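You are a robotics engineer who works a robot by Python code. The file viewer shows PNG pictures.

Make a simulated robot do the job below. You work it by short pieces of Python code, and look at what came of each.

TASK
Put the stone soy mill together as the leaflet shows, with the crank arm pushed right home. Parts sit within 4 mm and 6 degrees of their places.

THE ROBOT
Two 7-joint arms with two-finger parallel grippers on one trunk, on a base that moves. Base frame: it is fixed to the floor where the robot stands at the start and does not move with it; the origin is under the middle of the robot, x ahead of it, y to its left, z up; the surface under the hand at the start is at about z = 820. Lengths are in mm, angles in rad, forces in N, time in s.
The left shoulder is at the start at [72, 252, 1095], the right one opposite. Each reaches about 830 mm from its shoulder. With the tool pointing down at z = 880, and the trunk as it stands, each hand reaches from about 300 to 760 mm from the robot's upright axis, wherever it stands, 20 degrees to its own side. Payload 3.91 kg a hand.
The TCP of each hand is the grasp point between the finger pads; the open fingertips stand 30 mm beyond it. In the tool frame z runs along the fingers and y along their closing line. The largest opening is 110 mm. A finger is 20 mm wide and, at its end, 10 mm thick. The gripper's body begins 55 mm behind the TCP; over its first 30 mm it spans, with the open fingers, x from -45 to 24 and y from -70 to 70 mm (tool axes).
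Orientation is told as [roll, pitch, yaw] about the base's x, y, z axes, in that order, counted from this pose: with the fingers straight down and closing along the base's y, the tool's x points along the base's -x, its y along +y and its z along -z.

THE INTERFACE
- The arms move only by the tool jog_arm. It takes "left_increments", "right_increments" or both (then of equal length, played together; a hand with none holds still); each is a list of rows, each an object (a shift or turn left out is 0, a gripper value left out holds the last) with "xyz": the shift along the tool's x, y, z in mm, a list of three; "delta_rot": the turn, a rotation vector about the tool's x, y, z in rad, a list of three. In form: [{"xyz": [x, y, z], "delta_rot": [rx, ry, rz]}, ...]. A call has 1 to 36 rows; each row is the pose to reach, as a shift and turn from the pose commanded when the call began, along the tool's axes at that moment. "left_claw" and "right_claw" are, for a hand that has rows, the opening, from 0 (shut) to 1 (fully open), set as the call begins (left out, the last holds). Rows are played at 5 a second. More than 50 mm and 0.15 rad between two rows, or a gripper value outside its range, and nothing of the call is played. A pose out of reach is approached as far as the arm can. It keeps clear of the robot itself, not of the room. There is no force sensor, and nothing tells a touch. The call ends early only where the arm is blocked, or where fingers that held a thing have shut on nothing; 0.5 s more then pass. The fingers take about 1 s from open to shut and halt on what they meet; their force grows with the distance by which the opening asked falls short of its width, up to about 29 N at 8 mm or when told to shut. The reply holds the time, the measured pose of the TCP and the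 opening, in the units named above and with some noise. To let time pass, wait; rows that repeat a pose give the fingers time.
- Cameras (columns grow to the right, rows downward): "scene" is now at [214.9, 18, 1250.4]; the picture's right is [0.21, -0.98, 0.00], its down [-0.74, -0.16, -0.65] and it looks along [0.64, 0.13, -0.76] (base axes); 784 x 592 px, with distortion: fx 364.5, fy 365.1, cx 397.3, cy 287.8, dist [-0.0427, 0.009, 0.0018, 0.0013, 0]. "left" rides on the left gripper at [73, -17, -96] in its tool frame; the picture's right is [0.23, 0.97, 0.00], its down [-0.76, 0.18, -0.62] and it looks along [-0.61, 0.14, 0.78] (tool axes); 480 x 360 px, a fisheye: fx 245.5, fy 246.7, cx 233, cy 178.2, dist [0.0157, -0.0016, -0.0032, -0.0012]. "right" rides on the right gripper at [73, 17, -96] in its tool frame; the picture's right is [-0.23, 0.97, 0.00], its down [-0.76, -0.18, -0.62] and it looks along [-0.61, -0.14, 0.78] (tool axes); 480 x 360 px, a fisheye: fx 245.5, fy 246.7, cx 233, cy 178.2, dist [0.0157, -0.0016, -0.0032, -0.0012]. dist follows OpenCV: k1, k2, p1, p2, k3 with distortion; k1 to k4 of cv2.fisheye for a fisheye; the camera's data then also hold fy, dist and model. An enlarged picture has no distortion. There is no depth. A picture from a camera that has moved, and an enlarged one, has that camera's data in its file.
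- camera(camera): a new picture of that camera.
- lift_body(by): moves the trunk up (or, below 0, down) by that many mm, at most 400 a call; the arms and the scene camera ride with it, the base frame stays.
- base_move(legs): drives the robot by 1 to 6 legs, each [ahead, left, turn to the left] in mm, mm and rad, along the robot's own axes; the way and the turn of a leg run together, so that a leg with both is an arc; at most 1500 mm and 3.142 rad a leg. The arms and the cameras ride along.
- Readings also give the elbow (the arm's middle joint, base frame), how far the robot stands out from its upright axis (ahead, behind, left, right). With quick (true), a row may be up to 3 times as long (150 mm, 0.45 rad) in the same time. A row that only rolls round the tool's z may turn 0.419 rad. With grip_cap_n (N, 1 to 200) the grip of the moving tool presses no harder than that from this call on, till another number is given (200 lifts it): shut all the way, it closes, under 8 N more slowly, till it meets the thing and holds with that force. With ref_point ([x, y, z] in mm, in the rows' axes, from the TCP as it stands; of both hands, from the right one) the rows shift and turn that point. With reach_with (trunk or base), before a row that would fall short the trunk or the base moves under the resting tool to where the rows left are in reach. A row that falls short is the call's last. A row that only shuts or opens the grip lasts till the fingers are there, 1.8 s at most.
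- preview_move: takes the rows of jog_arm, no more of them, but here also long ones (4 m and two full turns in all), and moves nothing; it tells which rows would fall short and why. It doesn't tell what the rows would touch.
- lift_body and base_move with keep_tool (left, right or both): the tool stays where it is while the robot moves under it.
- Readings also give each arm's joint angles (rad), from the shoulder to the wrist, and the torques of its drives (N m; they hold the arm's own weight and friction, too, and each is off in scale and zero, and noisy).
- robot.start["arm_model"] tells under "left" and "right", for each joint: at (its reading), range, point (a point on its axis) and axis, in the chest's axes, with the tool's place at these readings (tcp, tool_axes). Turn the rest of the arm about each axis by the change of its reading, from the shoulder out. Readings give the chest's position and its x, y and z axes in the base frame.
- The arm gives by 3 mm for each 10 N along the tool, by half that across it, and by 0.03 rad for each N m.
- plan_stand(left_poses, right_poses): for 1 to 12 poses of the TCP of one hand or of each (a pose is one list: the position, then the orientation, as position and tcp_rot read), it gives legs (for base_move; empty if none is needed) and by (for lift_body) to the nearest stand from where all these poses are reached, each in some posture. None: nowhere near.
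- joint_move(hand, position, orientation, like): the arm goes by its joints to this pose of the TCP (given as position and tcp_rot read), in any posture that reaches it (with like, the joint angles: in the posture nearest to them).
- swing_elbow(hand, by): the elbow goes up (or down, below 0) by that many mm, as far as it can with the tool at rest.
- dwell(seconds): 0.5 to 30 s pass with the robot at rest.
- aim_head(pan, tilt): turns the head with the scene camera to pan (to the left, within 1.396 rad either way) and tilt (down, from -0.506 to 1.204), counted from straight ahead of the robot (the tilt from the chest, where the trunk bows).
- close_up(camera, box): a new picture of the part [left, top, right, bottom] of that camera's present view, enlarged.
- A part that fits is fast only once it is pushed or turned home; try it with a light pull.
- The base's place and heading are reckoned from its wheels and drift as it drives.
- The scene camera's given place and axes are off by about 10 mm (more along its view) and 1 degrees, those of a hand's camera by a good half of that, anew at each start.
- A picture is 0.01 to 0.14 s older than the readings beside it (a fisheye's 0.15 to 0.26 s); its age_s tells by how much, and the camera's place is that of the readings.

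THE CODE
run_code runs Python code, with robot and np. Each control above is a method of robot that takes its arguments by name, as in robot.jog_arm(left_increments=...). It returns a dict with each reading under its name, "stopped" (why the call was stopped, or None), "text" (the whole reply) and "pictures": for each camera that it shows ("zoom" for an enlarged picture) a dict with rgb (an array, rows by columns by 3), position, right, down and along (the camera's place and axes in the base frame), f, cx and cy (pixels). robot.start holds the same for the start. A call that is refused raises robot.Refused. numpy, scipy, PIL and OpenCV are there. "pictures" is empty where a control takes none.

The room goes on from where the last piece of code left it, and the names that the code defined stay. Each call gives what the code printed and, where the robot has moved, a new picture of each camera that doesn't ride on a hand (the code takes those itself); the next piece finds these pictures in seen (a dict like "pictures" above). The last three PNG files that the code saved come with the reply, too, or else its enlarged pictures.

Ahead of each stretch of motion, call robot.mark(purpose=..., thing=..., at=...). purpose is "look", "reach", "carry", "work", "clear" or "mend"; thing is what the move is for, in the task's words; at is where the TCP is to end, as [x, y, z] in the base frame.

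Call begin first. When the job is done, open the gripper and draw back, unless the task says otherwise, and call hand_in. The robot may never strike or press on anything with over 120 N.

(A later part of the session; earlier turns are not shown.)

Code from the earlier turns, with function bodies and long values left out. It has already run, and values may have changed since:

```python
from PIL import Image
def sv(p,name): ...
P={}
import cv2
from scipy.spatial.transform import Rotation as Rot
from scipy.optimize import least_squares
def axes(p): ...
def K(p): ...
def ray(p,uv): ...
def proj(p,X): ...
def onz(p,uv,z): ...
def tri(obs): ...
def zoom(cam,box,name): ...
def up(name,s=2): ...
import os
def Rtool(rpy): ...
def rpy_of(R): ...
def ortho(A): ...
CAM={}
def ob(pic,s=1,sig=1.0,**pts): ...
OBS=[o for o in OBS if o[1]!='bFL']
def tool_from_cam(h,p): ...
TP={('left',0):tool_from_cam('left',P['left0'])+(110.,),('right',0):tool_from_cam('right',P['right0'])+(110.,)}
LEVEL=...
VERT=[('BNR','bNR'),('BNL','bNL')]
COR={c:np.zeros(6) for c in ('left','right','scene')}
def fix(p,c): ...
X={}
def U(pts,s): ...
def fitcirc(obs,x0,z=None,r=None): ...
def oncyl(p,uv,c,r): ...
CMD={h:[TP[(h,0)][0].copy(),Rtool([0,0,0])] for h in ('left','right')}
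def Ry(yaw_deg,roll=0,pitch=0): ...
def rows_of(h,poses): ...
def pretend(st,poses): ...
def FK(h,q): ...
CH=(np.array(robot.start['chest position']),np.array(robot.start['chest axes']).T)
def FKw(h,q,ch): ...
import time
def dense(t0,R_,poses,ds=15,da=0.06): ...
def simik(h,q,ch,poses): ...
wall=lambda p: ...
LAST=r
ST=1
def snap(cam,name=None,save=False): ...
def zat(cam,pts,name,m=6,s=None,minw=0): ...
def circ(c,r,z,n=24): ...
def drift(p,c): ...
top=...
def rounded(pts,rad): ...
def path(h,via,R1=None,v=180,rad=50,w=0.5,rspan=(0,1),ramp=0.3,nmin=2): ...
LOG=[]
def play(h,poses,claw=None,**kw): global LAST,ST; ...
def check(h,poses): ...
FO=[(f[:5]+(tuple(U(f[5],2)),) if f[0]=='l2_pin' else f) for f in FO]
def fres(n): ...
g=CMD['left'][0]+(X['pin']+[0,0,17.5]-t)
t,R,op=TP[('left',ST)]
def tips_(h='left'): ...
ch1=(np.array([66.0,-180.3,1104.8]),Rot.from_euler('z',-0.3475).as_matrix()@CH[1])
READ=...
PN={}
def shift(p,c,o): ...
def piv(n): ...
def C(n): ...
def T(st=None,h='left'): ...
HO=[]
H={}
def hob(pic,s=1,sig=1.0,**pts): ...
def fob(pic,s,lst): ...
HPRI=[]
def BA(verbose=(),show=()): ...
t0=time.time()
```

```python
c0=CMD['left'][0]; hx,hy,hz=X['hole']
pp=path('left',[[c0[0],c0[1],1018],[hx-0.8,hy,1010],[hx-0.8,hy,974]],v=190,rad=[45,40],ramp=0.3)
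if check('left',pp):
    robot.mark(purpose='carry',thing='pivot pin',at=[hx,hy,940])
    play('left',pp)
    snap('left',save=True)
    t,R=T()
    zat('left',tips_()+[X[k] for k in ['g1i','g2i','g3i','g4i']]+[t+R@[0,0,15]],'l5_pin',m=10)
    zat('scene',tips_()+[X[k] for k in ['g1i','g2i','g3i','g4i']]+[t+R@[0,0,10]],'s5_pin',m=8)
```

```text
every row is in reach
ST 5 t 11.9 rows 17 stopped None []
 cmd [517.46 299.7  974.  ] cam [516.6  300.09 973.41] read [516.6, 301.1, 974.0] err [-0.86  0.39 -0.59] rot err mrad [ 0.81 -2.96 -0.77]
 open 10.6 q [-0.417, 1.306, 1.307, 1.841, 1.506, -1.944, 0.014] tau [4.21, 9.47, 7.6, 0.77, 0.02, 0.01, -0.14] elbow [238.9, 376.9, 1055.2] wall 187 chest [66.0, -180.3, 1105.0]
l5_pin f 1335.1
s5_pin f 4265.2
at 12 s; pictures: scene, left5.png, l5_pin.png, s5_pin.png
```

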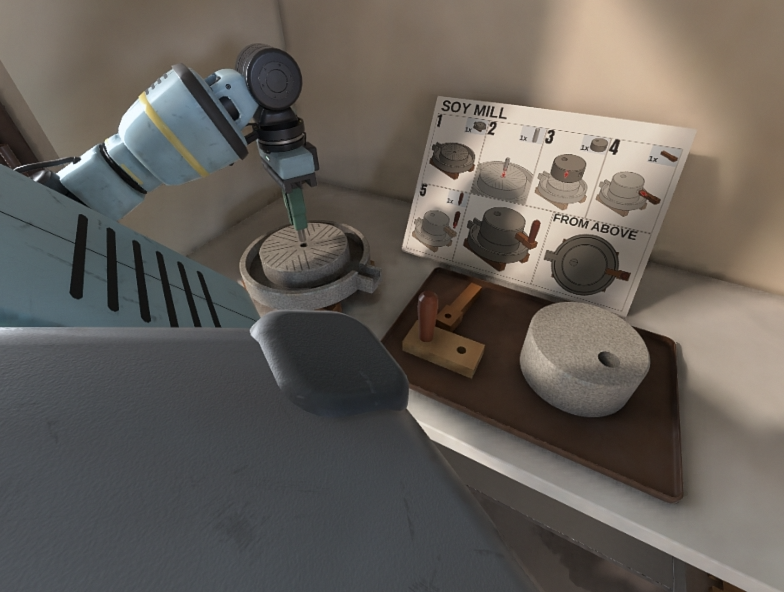

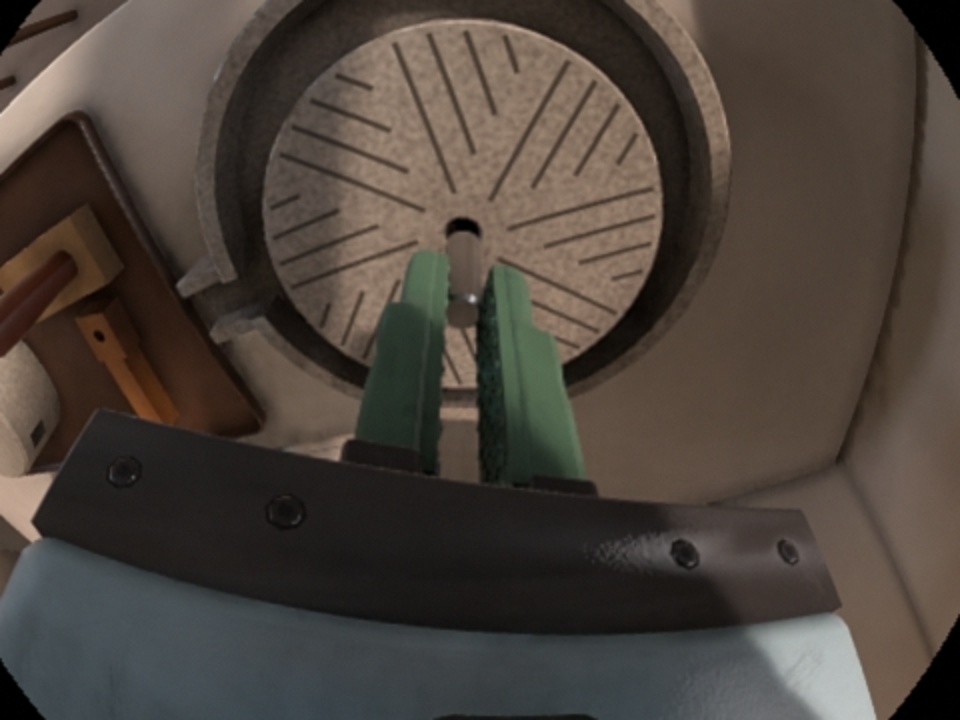

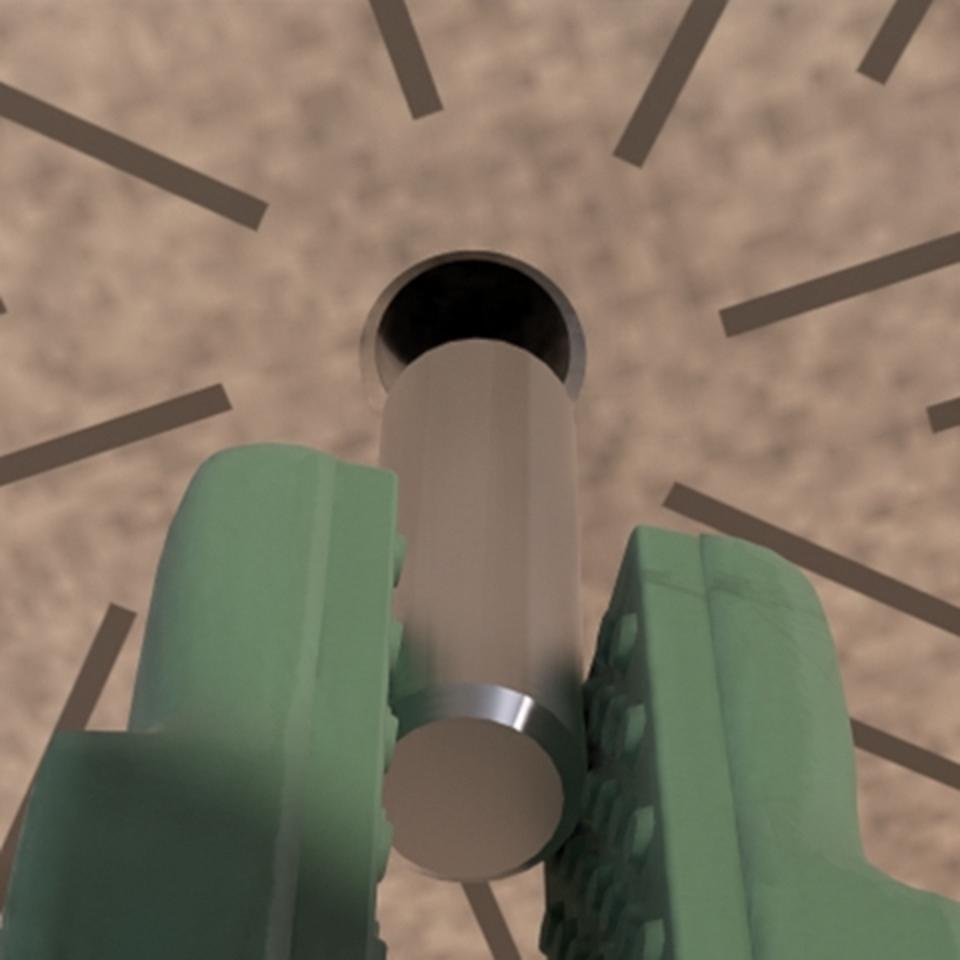

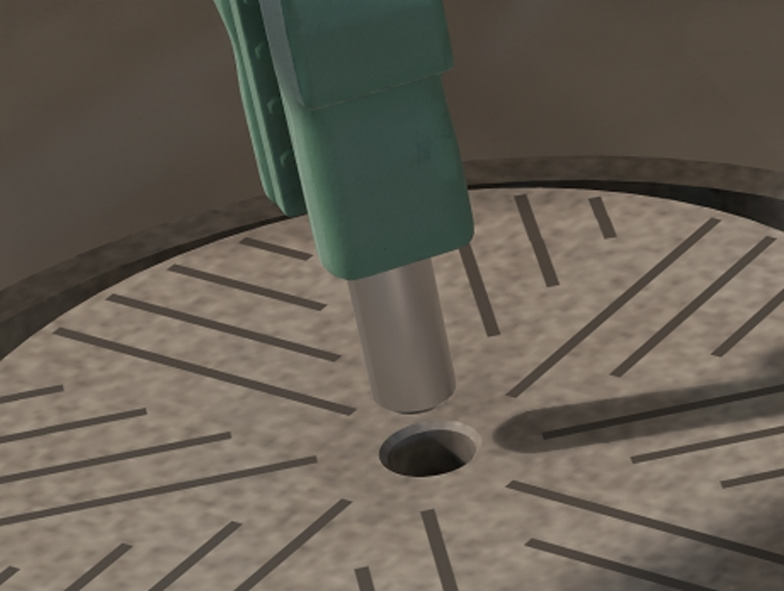

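```python
ob('l5_pin',2,0.8,hole=(473,355),g1i=(227,395),g2i=(724,324),g3i=(428,115))
ob('s5_pin',1,1.2,hole=(430,448.5),g1i=(509,484),g2i=(353,412),g2o=(57,331),g3i=(348,501),g4i=(511,395),g4o=(716,220))
ob('left5',2,0.4,g3o=(395.5,44),g2o=(654,189),g1o=(293,286))
fob('l5_pin',2,[(1,-1,(398,472)),(1,1,(636,525))])
BA(['hole'],['l5_pin','s5_pin','left5'])
t,R=T()
pb,e=fitcirc([('l5_pin',U([(480,339),(430,350),(398,380),(530,352),(563,385),(575,420),(382,420)],2)),('s5_pin',U([(373,397),(385,409),(410,412),(435,408),(452,396),(455,385)],1))],[518,300,915,6]); print('pin bottom',pb,e,'tool',R.T@(pb[:3]-t))
print('offset',X['hole']-pb[:3])
p=C('l5_pin'); dd=R.T@ray(p,U((472,797),2))[0]; o=R.T@(p['position']-t)
for z in (15,17,19): print('top',o+dd*(z-o[2])/dd[2])
print('tool z',R[:,2]*1000, t)
```

```text
cost 40.6 426 left [ 0.78 -0.59  3.6  -2.25  0.71 -1.05] [0.25 0.44 0.5  2.19 1.58 1.09] finger [ 9.74  0.82 29.92]
hole [518.25 300.22 903.96] [0.56 0.55 0.74]
l5_pin hole,g1i,g2i,g3i [-0.32 -0.01 -0.13  0.18  0.36 -0.14  0.2  -0.61]
left5 g3o,g2o,g1o [ 0.02  0.48 -0.29  0.11 -0.05  2.84]
s5_pin hole,g1i,g2i,g2o,g3i,g4i,g4o [-0.8   0.26  0.8   0.01  0.07 -0.06  0.08 -0.39 -0.14 -0.38  0.36  0.42
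 -0.4   0.16]
l5_pin finger [0.68 0.2 ]
l5_pin finger [-0.27 -0.62]
pin bottom [518.37 300.67 913.92   5.86] 0.20188099260639625 tool [-1.23  0.35 60.32]
offset [-0.12 -0.45 -9.96]
top [ 1.19 -0.37 15.  ]
top [-0.12 -0.08 17.  ]
top [-1.42  0.21 19.  ]
tool z [   3.22    0.29 -999.99] [516.9  300.74 974.23]
at 12 s; pictures: none, as the robot has not moved
```

```python
def force(i=-1,j=-2):
    a,b=LOG[i]['r'],LOG[j]['r']; t,R,p,ax=FKw('left',a['left_joint angles'],ch1)
    J=np.cross(ax,t-p)/1000; dt=np.array(a['left_joint torques'])-b['left_joint torques']
    F=np.linalg.lstsq(J,-dt,rcond=None)[0]
    e=lambda L:FKw('left',L['r']['left_joint angles'],ch1)[0]-L['cmd'][0]
    print(' force on hand',F.round(1),'FK-cmd',e(LOG[i]),'ref',e(LOG[j]))
c0=CMD['left'][0].copy(); g=c0+[-0.15,-0.45,-31]
robot.mark(purpose='carry',thing='pivot pin',at=g.tolist())
play('left',path('left',[c0+[-0.15,-0.45,-5],g],v=28,rad=2)); force()
zat('scene',tips_()+[X[k] for k in ['g1i','g2i','g3i','g4i']],'s6_pin',m=12)
zat('left',tips_()+[X[k] for k in ['g1i','g2i','g3i','g4i']],'l6_pin',m=10)
```

```text
ST 6 t 13.7 rows 8 stopped None []
 cmd [517.31 299.25 943.  ] cam [517.29 300.41 941.95] read [517.1, 300.2, 942.7] err [-0.01  1.16 -1.05] rot err mrad [ 4.47 -2.59  2.75]
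 open 10.6 q [-0.433, 1.278, 1.237, 1.862, 1.475, -1.864, 0.014] tau [3.34, 9.87, 7.88, 1.9, 0.71, 0.18, -0.04] elbow [229.8, 374.9, 1049.5] wall 187 chest [66.0, -180.0, 1105.0]
 force on hand [ 1.8  3.5 -0.2] FK-cmd [0.92 0.56 0.14] ref [0.74 1.5  0.11]
s6_pin f 5377.9
l6_pin f 1555.8
at 14 s; pictures: scene, s6_pin.png, l6_pin.png
```

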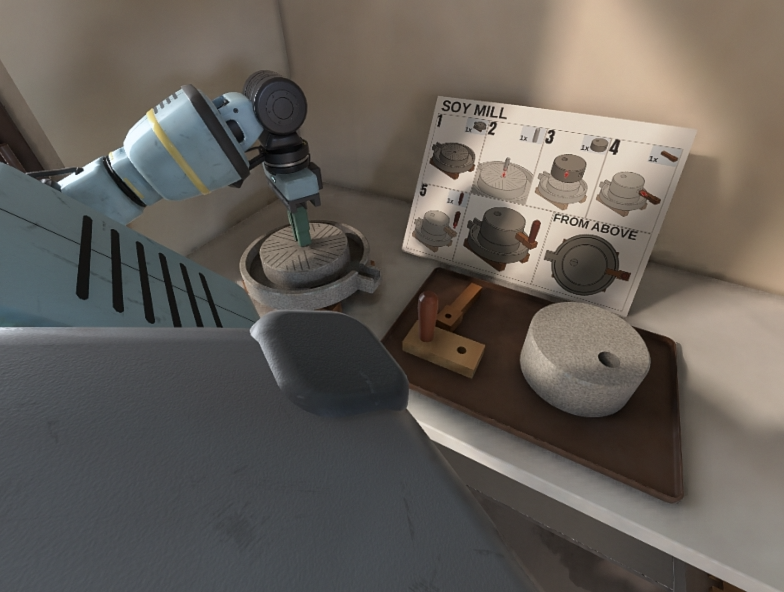

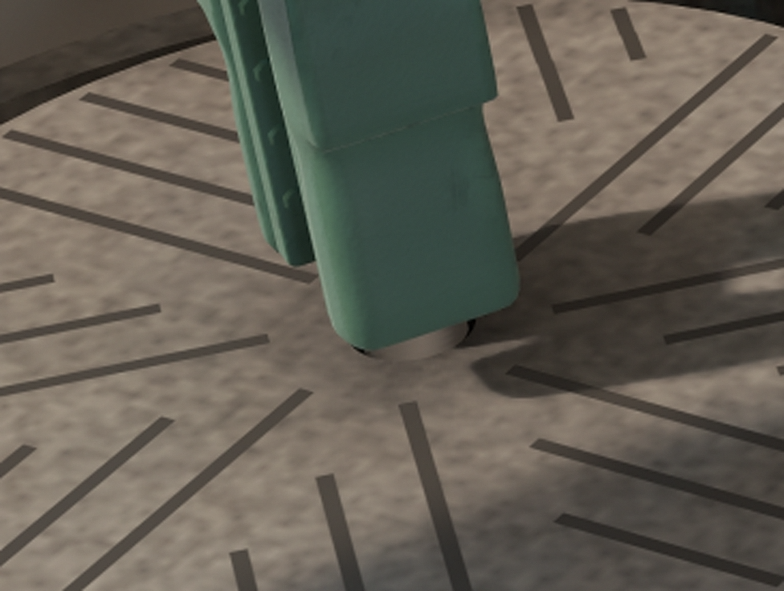

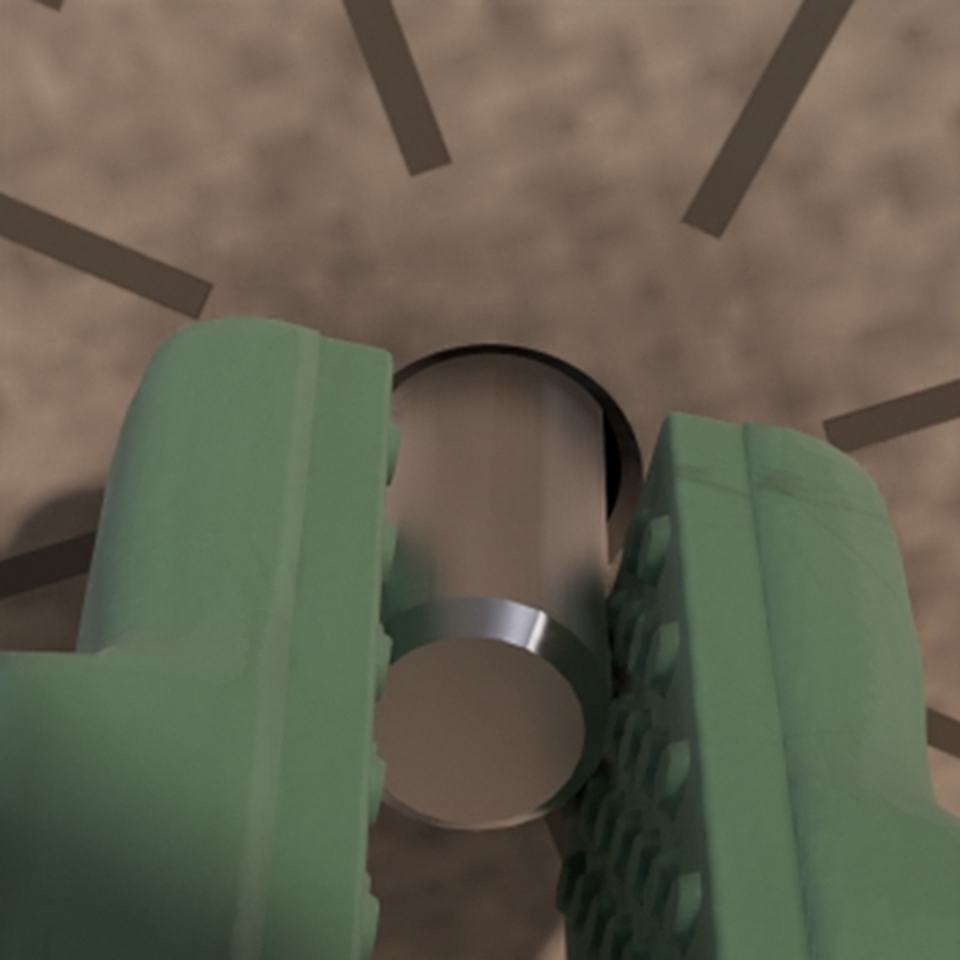

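```python
c0=CMD['left'][0].copy(); g=c0+[0,0.2,-7]
robot.mark(purpose='work',thing='pivot pin',at=g.tolist())
play('left',path('left',[g],v=14)); force()
zat('left',tips_()+[X[k] for k in ['g1i','g2i','g3i','g4i']],'l7_pin',m=10)
```

```text
ST 7 t 14.5 rows 4 stopped None []
 cmd [517.31 299.45 936.  ] cam [516.55 299.91 940.98] read [516.9, 300.2, 942.2] err [-0.75  0.46  4.98] rot err mrad [ 6.87 -8.48  2.39]
 open 10.6 q [-0.433, 1.274, 1.236, 1.864, 1.47, -1.857, 0.01] tau [1.65, 6.82, 3.12, 1.68, 1.06, 0.07, -0.09] elbow [230.0, 374.6, 1050.4] wall 188 chest [64.3, -181.6, 1105.9]
 force on hand [ 1.   0.9 12.2] FK-cmd [1.33 1.02 6.09] ref [0.92 0.56 0.14]
l7_pin f 1558.4
at 15 s; pictures: scene, l7_pin.png
```

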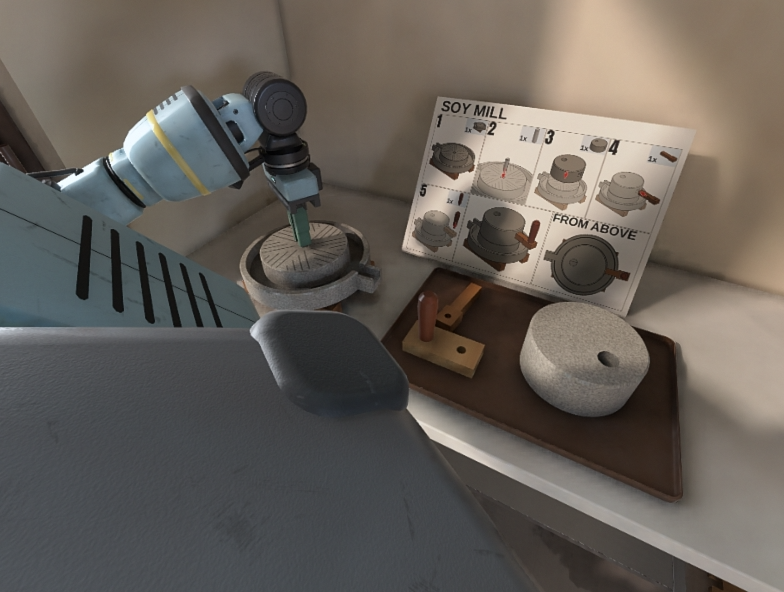

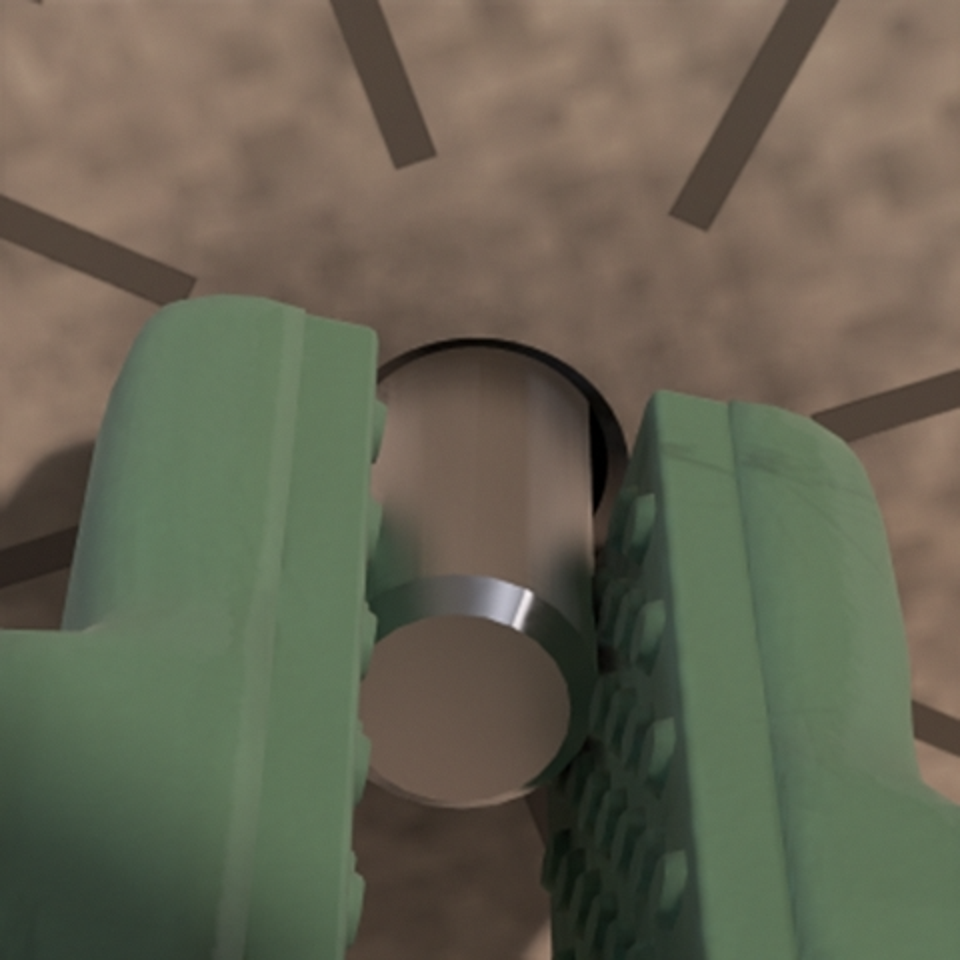

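```python
c0=CMD['left'][0].copy(); g=c0+[0,0,-5]
robot.mark(purpose='work',thing='pivot pin',at=g.tolist())
play('left',path('left',[g],v=14)); force(-1,-3)
zat('left',tips_()+[X[k] for k in ['g1i','g2i','g3i','g4i']],'l8_pin',m=10)
```

```text
ST 8 t 15.4 rows 3 stopped None []
 cmd [517.31 299.45 931.  ] cam [517.92 299.59 940.09] read [517.3, 300.3, 941.2] err [0.61 0.14 9.09] rot err mrad [  6.95 -11.31   2.09]
 open 11.0 q [-0.433, 1.272, 1.229, 1.864, 1.466, -1.848, 0.01] tau [-0.79, 6.57, 1.3, 1.54, 0.96, 0.27, -0.2] elbow [231.4, 375.3, 1046.1] wall 187 chest [63.9, -181.6, 1105.9]
 force on hand [-1.1  2.  19.7] FK-cmd [1.96 1.21 8.46] ref [0.92 0.56 0.14]
l8_pin f 1558.4
at 15 s; pictures: scene, l8_pin.png
```

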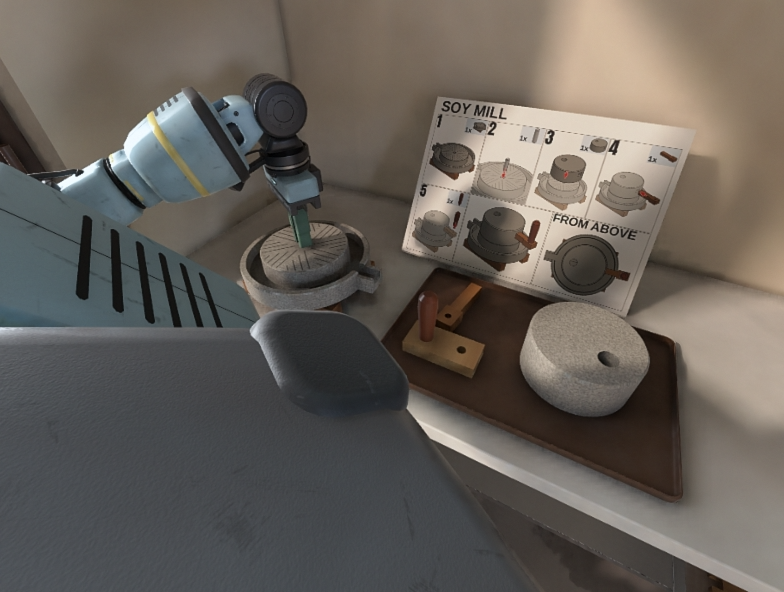

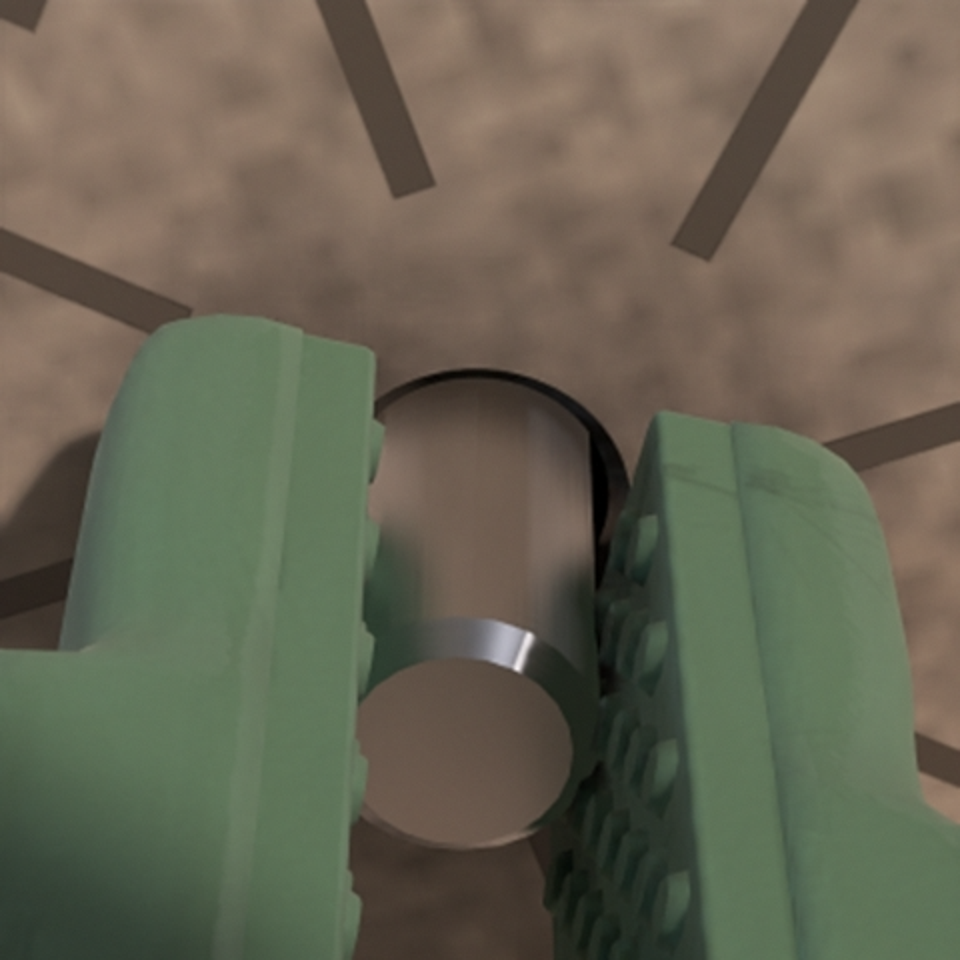

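```python
cs,e=fitcirc(top,[600,-150,890,72]); print(cs,e,X['feed'])
for tp in top: print(tp[0],fitcirc([tp],[600,-150,X['feed'][2],72],z=X['feed'][2]))
sc=cs[:2]; u=(sc-X['feed'][:2]); print(np.linalg.norm(u)); u/=np.linalg.norm(u); yaw=np.degrees(np.arctan2(u[1],u[0]))-90; print(yaw)
g=np.r_[X['feed'][:2]+60.3*u-[0.6,0],929]
c0=CMD['left'][0].copy()
robot.mark(purpose='clear',thing='pivot pin',at=[c0[0],c0[1],940])
play('left',path('left',[[c0[0],c0[1],939]],v=30))
play('left',[tuple(CMD['left'])],claw=0.25)
pp=path('left',[[c0[0],c0[1],1000],[g[0],g[1],990],g],Ry(yaw),v=220,rad=[40,45])
if check('left',pp):
    robot.mark(purpose='reach',thing='upper stone',at=[g[0],g[1],897])
    play('left',pp,claw=1)
    n=snap('left',save=True)
    zat('left',np.r_[circ(X['feed'],16,890),np.array(tips_())[[1,3]]],'l_feed',m=10)
    zat('scene',np.r_[circ(sc,75,890),tips_()],'s_feed',m=4)
```

```text
[ 608.44 -151.33  888.88   72.38] 1.9998931246898763 [ 588.57 -181.85  889.78]
s_st (array([ 607.27, -151.32,  889.78,   72.06]), np.float64(0.4280232286005372))
r_st (array([ 608.23, -150.76,  889.78,   72.51]), np.float64(0.3892506445118187))
l_st (array([ 608.36, -150.45,  889.78,   72.36]), np.float64(0.9289273359099042))
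l1_st (array([ 607.98, -150.51,  889.78,   71.77]), np.float64(1.144009223297985))
s1_st (array([ 607.1 , -151.26,  889.78,   72.37]), np.float64(1.4749146672577922))
36.41871500888233
-33.05786329009018
ST 9 t 15.9 rows 2 stopped None []
 cmd [517.31 299.45 939.  ] cam [518.15 300.17 940.03] read [517.5, 300.4, 941.2] err [0.84 0.73 1.03] rot err mrad [ 4.47 -6.34  2.33]
 open 10.4 q [-0.431, 1.272, 1.23, 1.864, 1.47, -1.854, 0.01] tau [3.5, 8.79, 5.56, 1.51, 0.67, -0.46, -0.17] elbow [231.3, 376.0, 1047.1] wall 187 chest [64.7, -182.6, 1104.6]
ST 10 t 16.5 rows 1 stopped None []
 cmd [517.31 299.45 939.  ] cam [517.25 300.01 938.06] read [516.8, 299.6, 937.6] err [-0.05  0.56 -0.94] rot err mrad [-0.28 -2.1   3.58]
 open 27.6 q [-0.431, 1.272, 1.225, 1.862, 1.475, -1.852, 0.01] tau [3.95, 10.05, 8.05, 0.65, 0.14, -0.17, -0.07] elbow [228.8, 377.4, 1046.3] wall 185 chest [64.7, -182.6, 1104.7]
every row is in reach
ST 11 t 21.0 rows 18 stopped None []
 cmd [ 620.87 -131.31  929.  ] cam [ 621.9  -129.5   927.63] read [621.3, -130.9, 928.9] err [ 1.03  1.81 -1.37] rot err mrad [3.67 1.14 5.94]
 open 109.9 q [-0.752, 2.443, 1.223, 1.597, 1.792, -1.414, 0.618] tau [18.47, 1.18, 8.42, -0.85, 0.08, -0.02, -0.04] elbow [481.1, 141.4, 1160.8] wall 458 chest [65.3, -181.1, 1103.5]
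l_feed f 1329.3
s_feed f 2056.4
at 21 s; pictures: scene, left11.png, l_feed.png, s_feed.png
```

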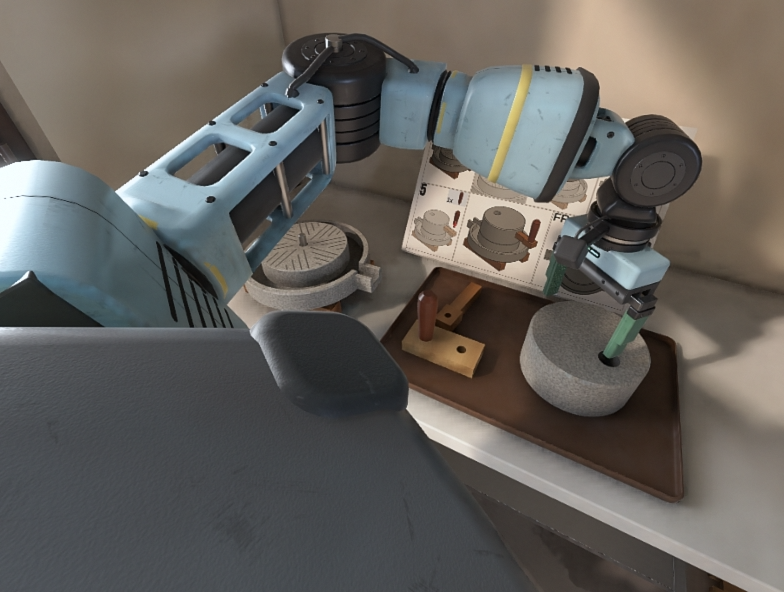

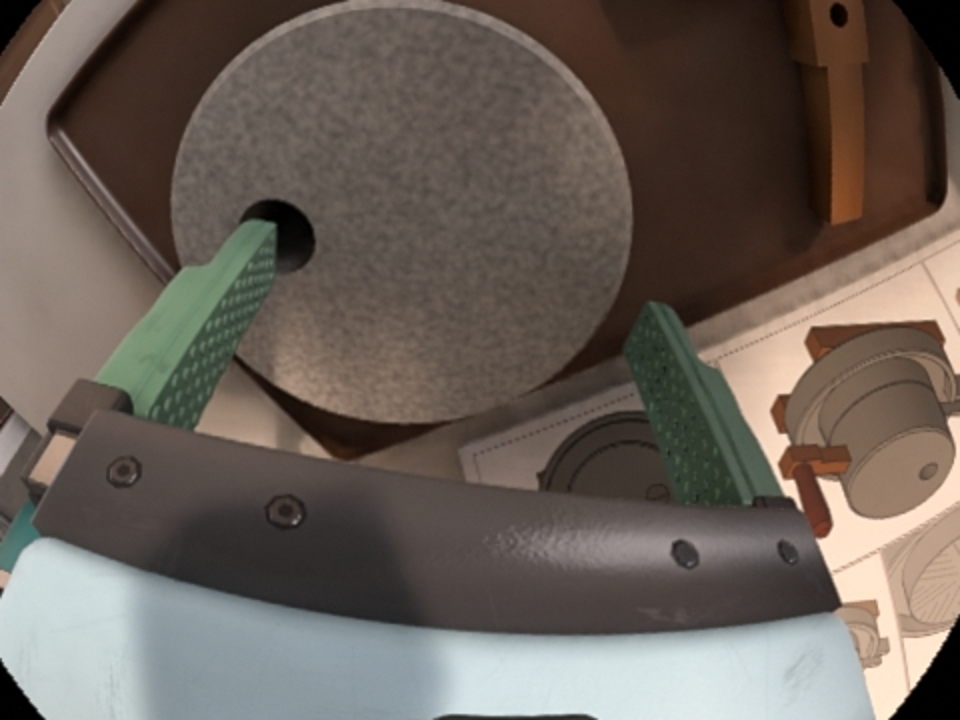

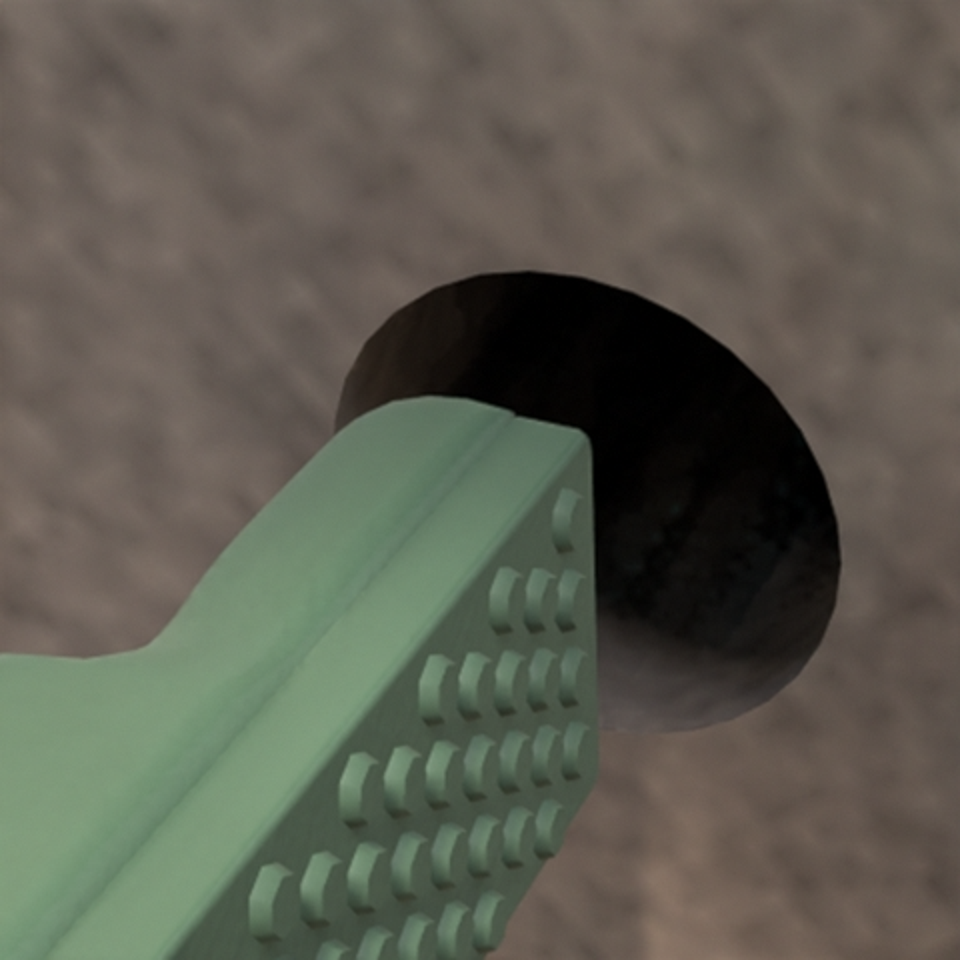

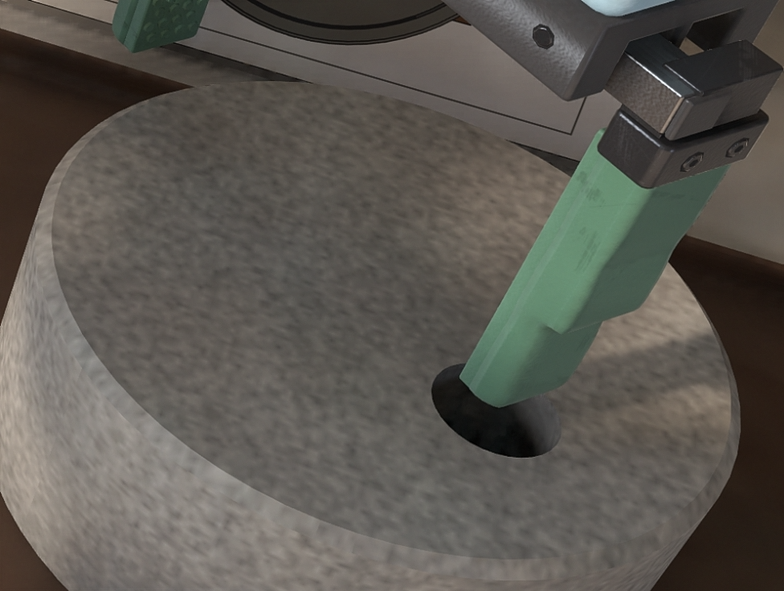

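```python
fe=U([(335,425),(346,379),(380,327),(440,287),(527,270),(630,289),(730,349),(803,438),(839,540),(835,610),(790,688),(720,724),(660,731)],2)
fs=U([(431,392),(440,371),(465,363),(445,422),(480,447),(520,457),(550,449),(561,430)],1)
a,e=fitcirc([('l_feed',fe)],[588,-182,890,13],z=889.8); print('hand',a,e)
b,e=fitcirc([('s_feed',fs)],[588,-182,890,13],z=889.8); print('scene',b,e)
ob('l_feed',1,1,feed=proj(C('l_feed'),[a[0],a[1],889.8])[0]); ob('s_feed',1,1,feed=proj(C('s_feed'),[b[0],b[1],889.8])[0])
ob('left11',2,0.5,ch=(839,15),tR=(831,223),tL=(862,217))
fob('s_feed',1,[(1,1,(132,53)),(-1,1,(195,34)),(1,-1,(459,377))]); fob('l_feed',2,[(1,-1,(591,431)),(-1,-1,(599,778))])
BA(['feed','hole'],['l_feed','s_feed','left11'])
t,R=T(); print('tool',t,'feed in tool',R.T@(X['feed']-t))
a,e=fitcirc([('l_feed',fe)],[588,-182,890,13],z=X['feed'][2]); print('hand',a,e)
tl=U([(390,8),(300,25),(225,80),(175,200),(630,220),(590,350),(500,407),(400,423),(300,398),(580,95),(480,20)],2)
c_,e=fitcirc([('left11',tl)],[608,-151,890,72],z=X['feed'][2]); print(c_,e,'centre in tool',R.T@(np.r_[c_[:2],X['feed'][2]]-t))
zat('scene',[X[k] for k in ['g1o','g2o','g3o','g4o']],'s11_base',m=8)
```

```text
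hand [ 589.28 -177.9   890.     12.76] 0.1854100164971335
scene [ 588.82 -181.83  890.     12.9 ] 0.09683235380356692
cost 52.1 461 left [ 0.72 -0.59  3.69 -2.37  1.08 -1.3 ] [0.24 0.43 0.49 2.07 1.47 0.96] finger [ 9.74  0.81 29.91]
feed [ 589.65 -181.75  888.36] [0.53 0.53 0.8 ]
hole [518.15 300.42 904.02] [0.53 0.53 0.72]
l_feed feed [-0.79  0.49]
left11 ch,tR,tL [-0.27  0.07 -0.04  1.48 -0.58 -0.22]
s_feed feed [-2.21  0.09]
s_feed finger [ 0.47 -0.61]
s_feed finger [0.92 0.46]
s_feed finger [1.07 0.05]
l_feed finger [0.19 0.06]
l_feed finger [0.39 0.2 ]
tool [ 621.32 -131.43  929.27] feed in tool [ -0.65 -59.52  40.82]
hand [ 589.63 -181.64  890.     13.06] 0.18689857976290192
[ 609.21 -149.9   890.     72.95] 1.9936586460702017 centre in tool [  0.12 -22.14  40.88]
s11_base f 3435.1
at 21 s; pictures: s11_base.png
```

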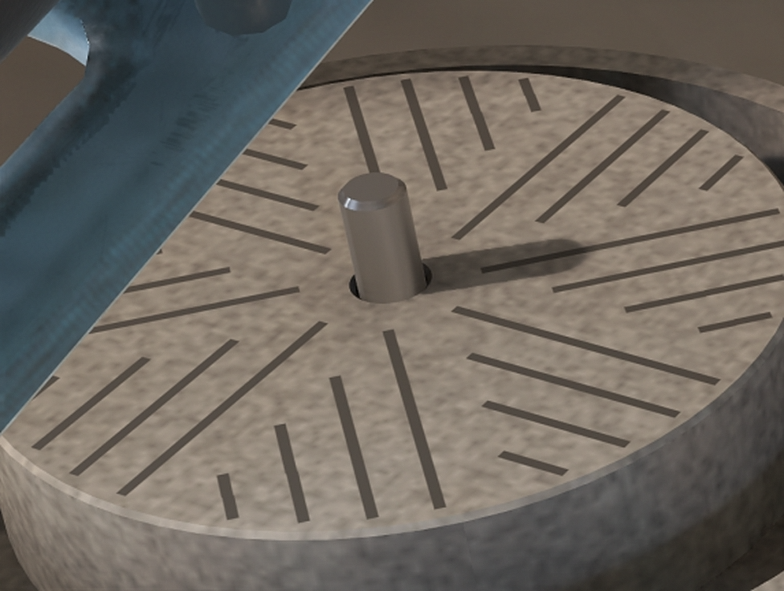

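```python
t,R=T(); c0=CMD['left'][0].copy(); dl=R@[-0.5,0.9,0]; dl[2]=0
robot.mark(purpose='reach',thing='upper stone',at=(c0+dl+[0,0,-35]).tolist())
play('left',path('left',[c0+dl+[0,0,-5],c0+dl+[0,0,-17]],v=35,rad=2)); force()
e=FKw('left',LAST['left_joint angles'],ch1)[0]-CMD['left'][0]; e0=FKw('left',LOG[-2]['r']['left_joint angles'],ch1)[0]-c0
if e[2]-e0[2]<2:
    play('left',path('left',[c0+dl+[0,0,-34.5]],v=35)); force()
snap('left',save=True)
zat('scene',np.r_[circ(sc,75,890),circ(sc,75,824)],'s13_st',m=6)
```

```text
ST 12 t 22.1 rows 4 stopped None []
 cmd [ 621.77 -130.83  912.  ] cam [ 622.56 -130.94  911.96] read [622.1, -129.8, 912.2] err [ 0.78 -0.11 -0.04] rot err mrad [2.3  2.56 5.85]
 open 109.9 q [-0.775, 2.449, 1.208, 1.593, 1.777, -1.384, 0.62] tau [17.79, 0.82, 7.57, -0.79, -0.03, 0.0, -0.03] elbow [485.6, 139.4, 1153.5] wall 460 chest [65.3, -181.1, 1103.4]
 force on hand [-0.2 -0.8  1.6] FK-cmd [1.78 0.07 3.96] ref [1.66 1.62 2.85]
ST 13 t 23.2 rows 4 stopped None []
 cmd [ 621.77 -130.83  894.5 ] cam [ 622.52 -130.15  894.22] read [623.0, -130.4, 895.3] err [ 0.75  0.68 -0.28] rot err mrad [1.25 3.56 4.32]
 open 109.9 q [-0.799, 2.449, 1.19, 1.597, 1.758, -1.349, 0.623] tau [17.95, 1.4, 8.62, -0.97, -0.03, -0.08, -0.04] elbow [482.4, 139.2, 1151.2] wall 460 chest [65.3, -181.1, 1103.5]
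 force on hand [-0.4  1.6 -0.6] FK-cmd [1.46 1.01 3.6 ] ref [1.78 0.07 3.96]
s13_st f 1651.4
at 23 s; pictures: scene, left13.png, s13_st.png
```

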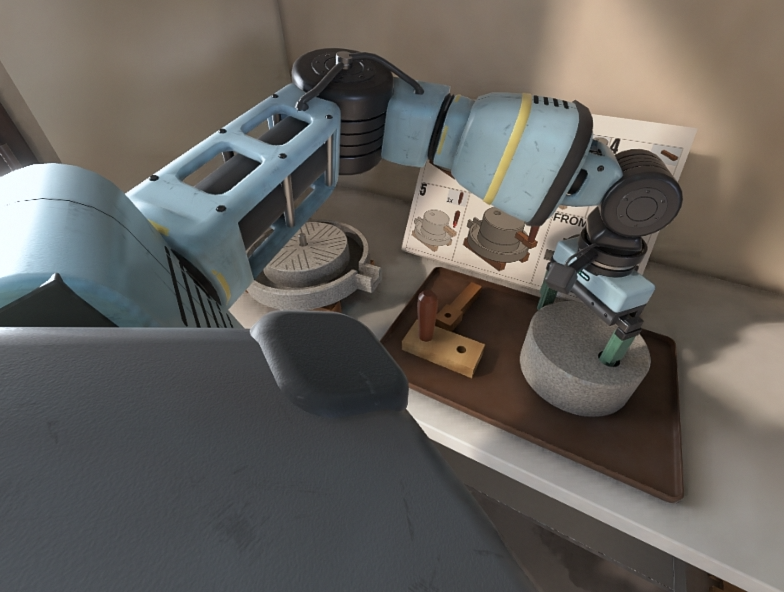

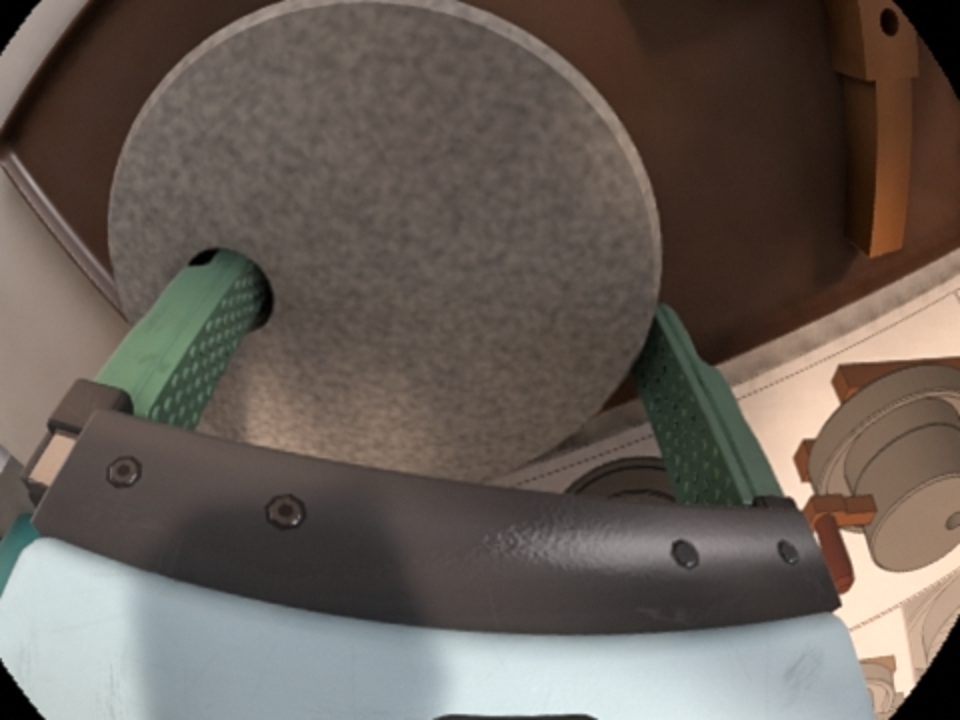

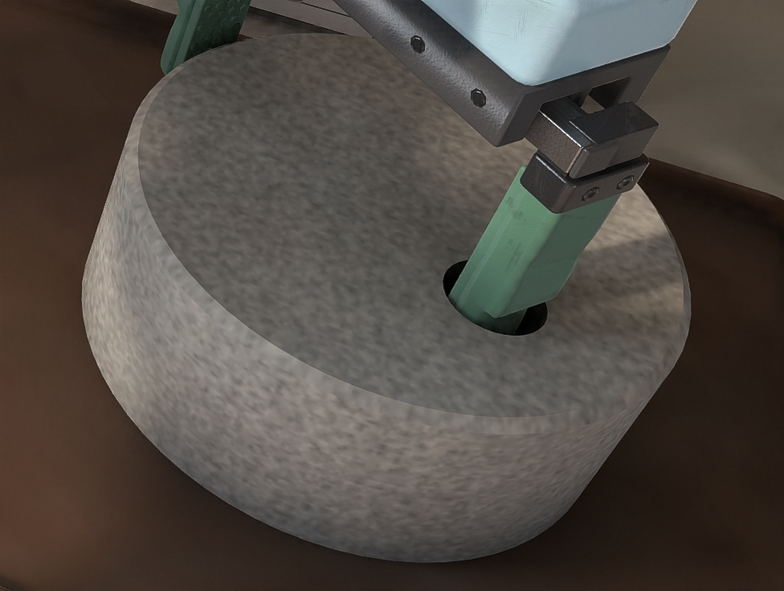

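```python
play('left',[tuple(CMD['left'])],claw=0); force()
c0=CMD['left'][0].copy()
zoom('left',[60,95,180,215],'l14_feed'); CAM['l14_feed']=('left',ST)
robot.mark(purpose='carry',thing='upper stone',at=[513,323,975])
play('left',path('left',[c0+[0,0,22]],v=30)); force()
zoom('left',[60,95,180,215],'l15_feed'); CAM['l15_feed']=('left',ST)
os.remove('l14_feed.png'); os.remove('l15_feed.png')
Image.fromarray(np.hstack([P['l14_feed']['rgb'],P['l15_feed']['rgb']])).save('cmp.png')
snap('left',save=True)
zat('scene',np.r_[circ(sc,75,910),circ(sc,75,824)],'s15_st',m=6)
```

```text
ST 14 t 28.4 rows 1 stopped None []
 cmd [ 621.77 -130.83  894.5 ] cam [ 621.69 -131.74  894.3 ] read [621.9, -131.4, 894.4] err [-0.09 -0.91 -0.2 ] rot err mrad [-1.77  2.06 -2.76]
 open 101.9 q [-0.801, 2.449, 1.19, 1.599, 1.758, -1.346, 0.616] tau [17.86, 0.23, 7.3, -1.53, -0.37, -0.54, 0.09] elbow [486.3, 138.4, 1151.4] wall 461 chest [65.3, -181.5, 1103.4]
 force on hand [-0.8 -3.1  0.6] FK-cmd [0.65 0.4  2.5 ] ref [1.46 1.01 3.6 ]
ST 15 t 30.3 rows 6 stopped None []
 cmd [ 621.77 -130.83  916.5 ] cam [ 624.88 -129.58  905.1 ] read [623.5, -129.2, 906.5] err [  3.1    1.24 -11.4 ] rot err mrad [17.34 -6.05 -2.45]
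 open 101.9 q [-0.771, 2.454, 1.185, 1.602, 1.765, -1.372, 0.621] tau [31.52, 1.74, 18.58, -3.93, 0.64, 0.16, -0.11] elbow [482.7, 138.5, 1154.4] wall 461 chest [67.7, -180.2, 1104.6]
 force on hand [ -1.1   5.4 -28.1] FK-cmd [ 1.12  1.62 -6.63] ref [0.65 0.4  2.5 ]
s15_st f 1509.4
at 32 s; pictures: scene, cmp.png, left15.png, s15_st.png
```

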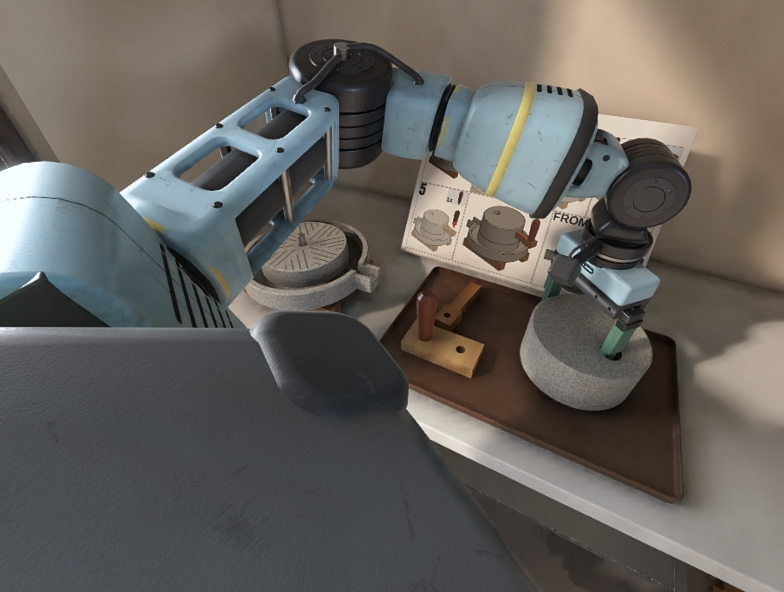

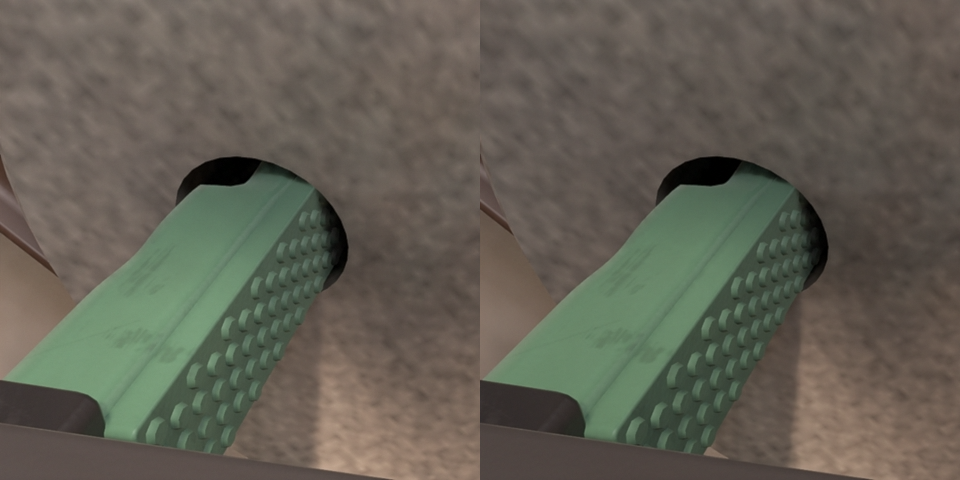

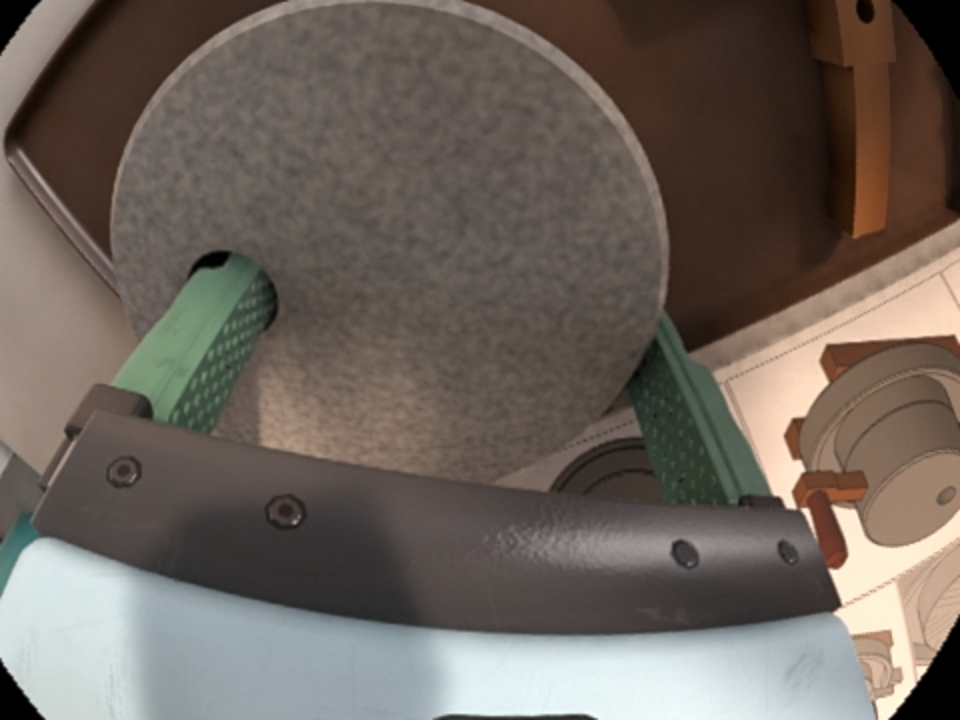

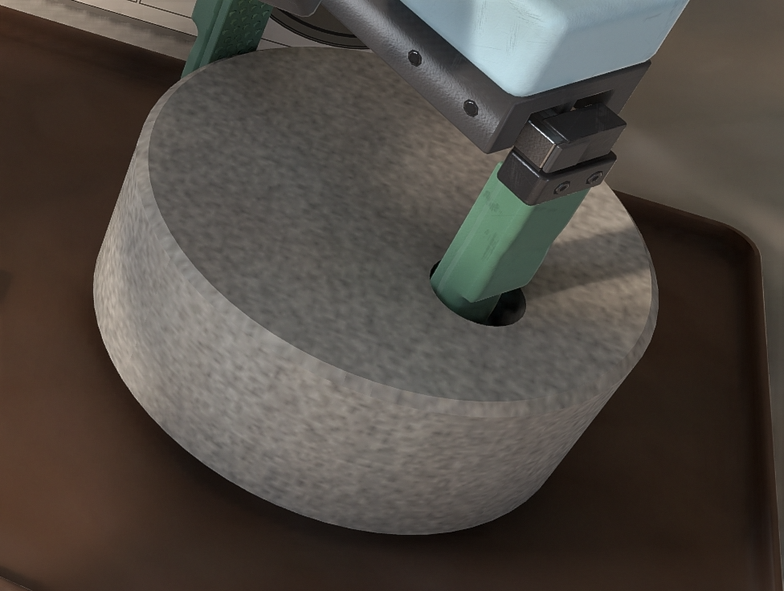

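```python
from scipy.ndimage import map_coordinates, gaussian_filter
def gray(n): return P[n]['rgb'].astype(float).mean(2)
def slip(n,ref='l14_feed'):
    a,b=[gray(k)[20:150,120:400].astype('float32') for k in (ref,n)]
    a=a-gaussian_filter(a,8); b=b-gaussian_filter(b,8)
    w=np.eye(2,3,dtype='float32'); cc,w=cv2.findTransformECC(a,b,w,cv2.MOTION_TRANSLATION); return round(cc,2),w[:,2]
zoom('left',[60,95,180,215],'l15b_feed'); os.remove('l15b_feed.png')
print('slip px (7 px/mm)',slip('l15_feed'),slip('l15b_feed'))
zoom('left',[45,0,345,250],'l15_st'); CAM['l15_st']=('left',ST)
t,R=T()
def draw(n,curves,out,s=2,cols=((255,0,0),(0,255,0),(0,128,255),(255,255,0))):
    im=cv2.resize(P[n]['rgb'],None,fx=s,fy=s,interpolation=cv2.INTER_CUBIC).copy()
    for i,cv in enumerate(curves):
        for uv in (proj(C(n),cv)+.5)*s-.5:
            if np.all(np.abs(uv)<5000): cv2.circle(im,(int(round(uv[0]*16)),int(round(uv[1]*16))),20,cols[i%4],-1,cv2.LINE_AA,4)
    Image.fromarray(im).save(out)
W=lambda pts:t+np.array(pts)@R.T
draw('l15_st',[W(circ([0,-23.3],72.2,6,90)),W(circ([0,-23.3],75,9,90)),W(circ([0,-59.5],13,6,30))],'l15_st.png')
for a,b in (('g1i','g1o'),('g2i','g2o'),('g3i','g3o'),('g4i','g4o')): print(np.degrees(np.arctan2(*(X[b]-X[a])[1::-1])))
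```

```text
slip px (7 px/mm) (0.99, array([ 0.1, -0.2], dtype=float32)) (0.99, array([ 0.07, -0.22], dtype=float32))
-77.28243505704314
102.70588499326333
-167.43384824322945
12.432285258056345
at 34 s; pictures: l15_st.png
```

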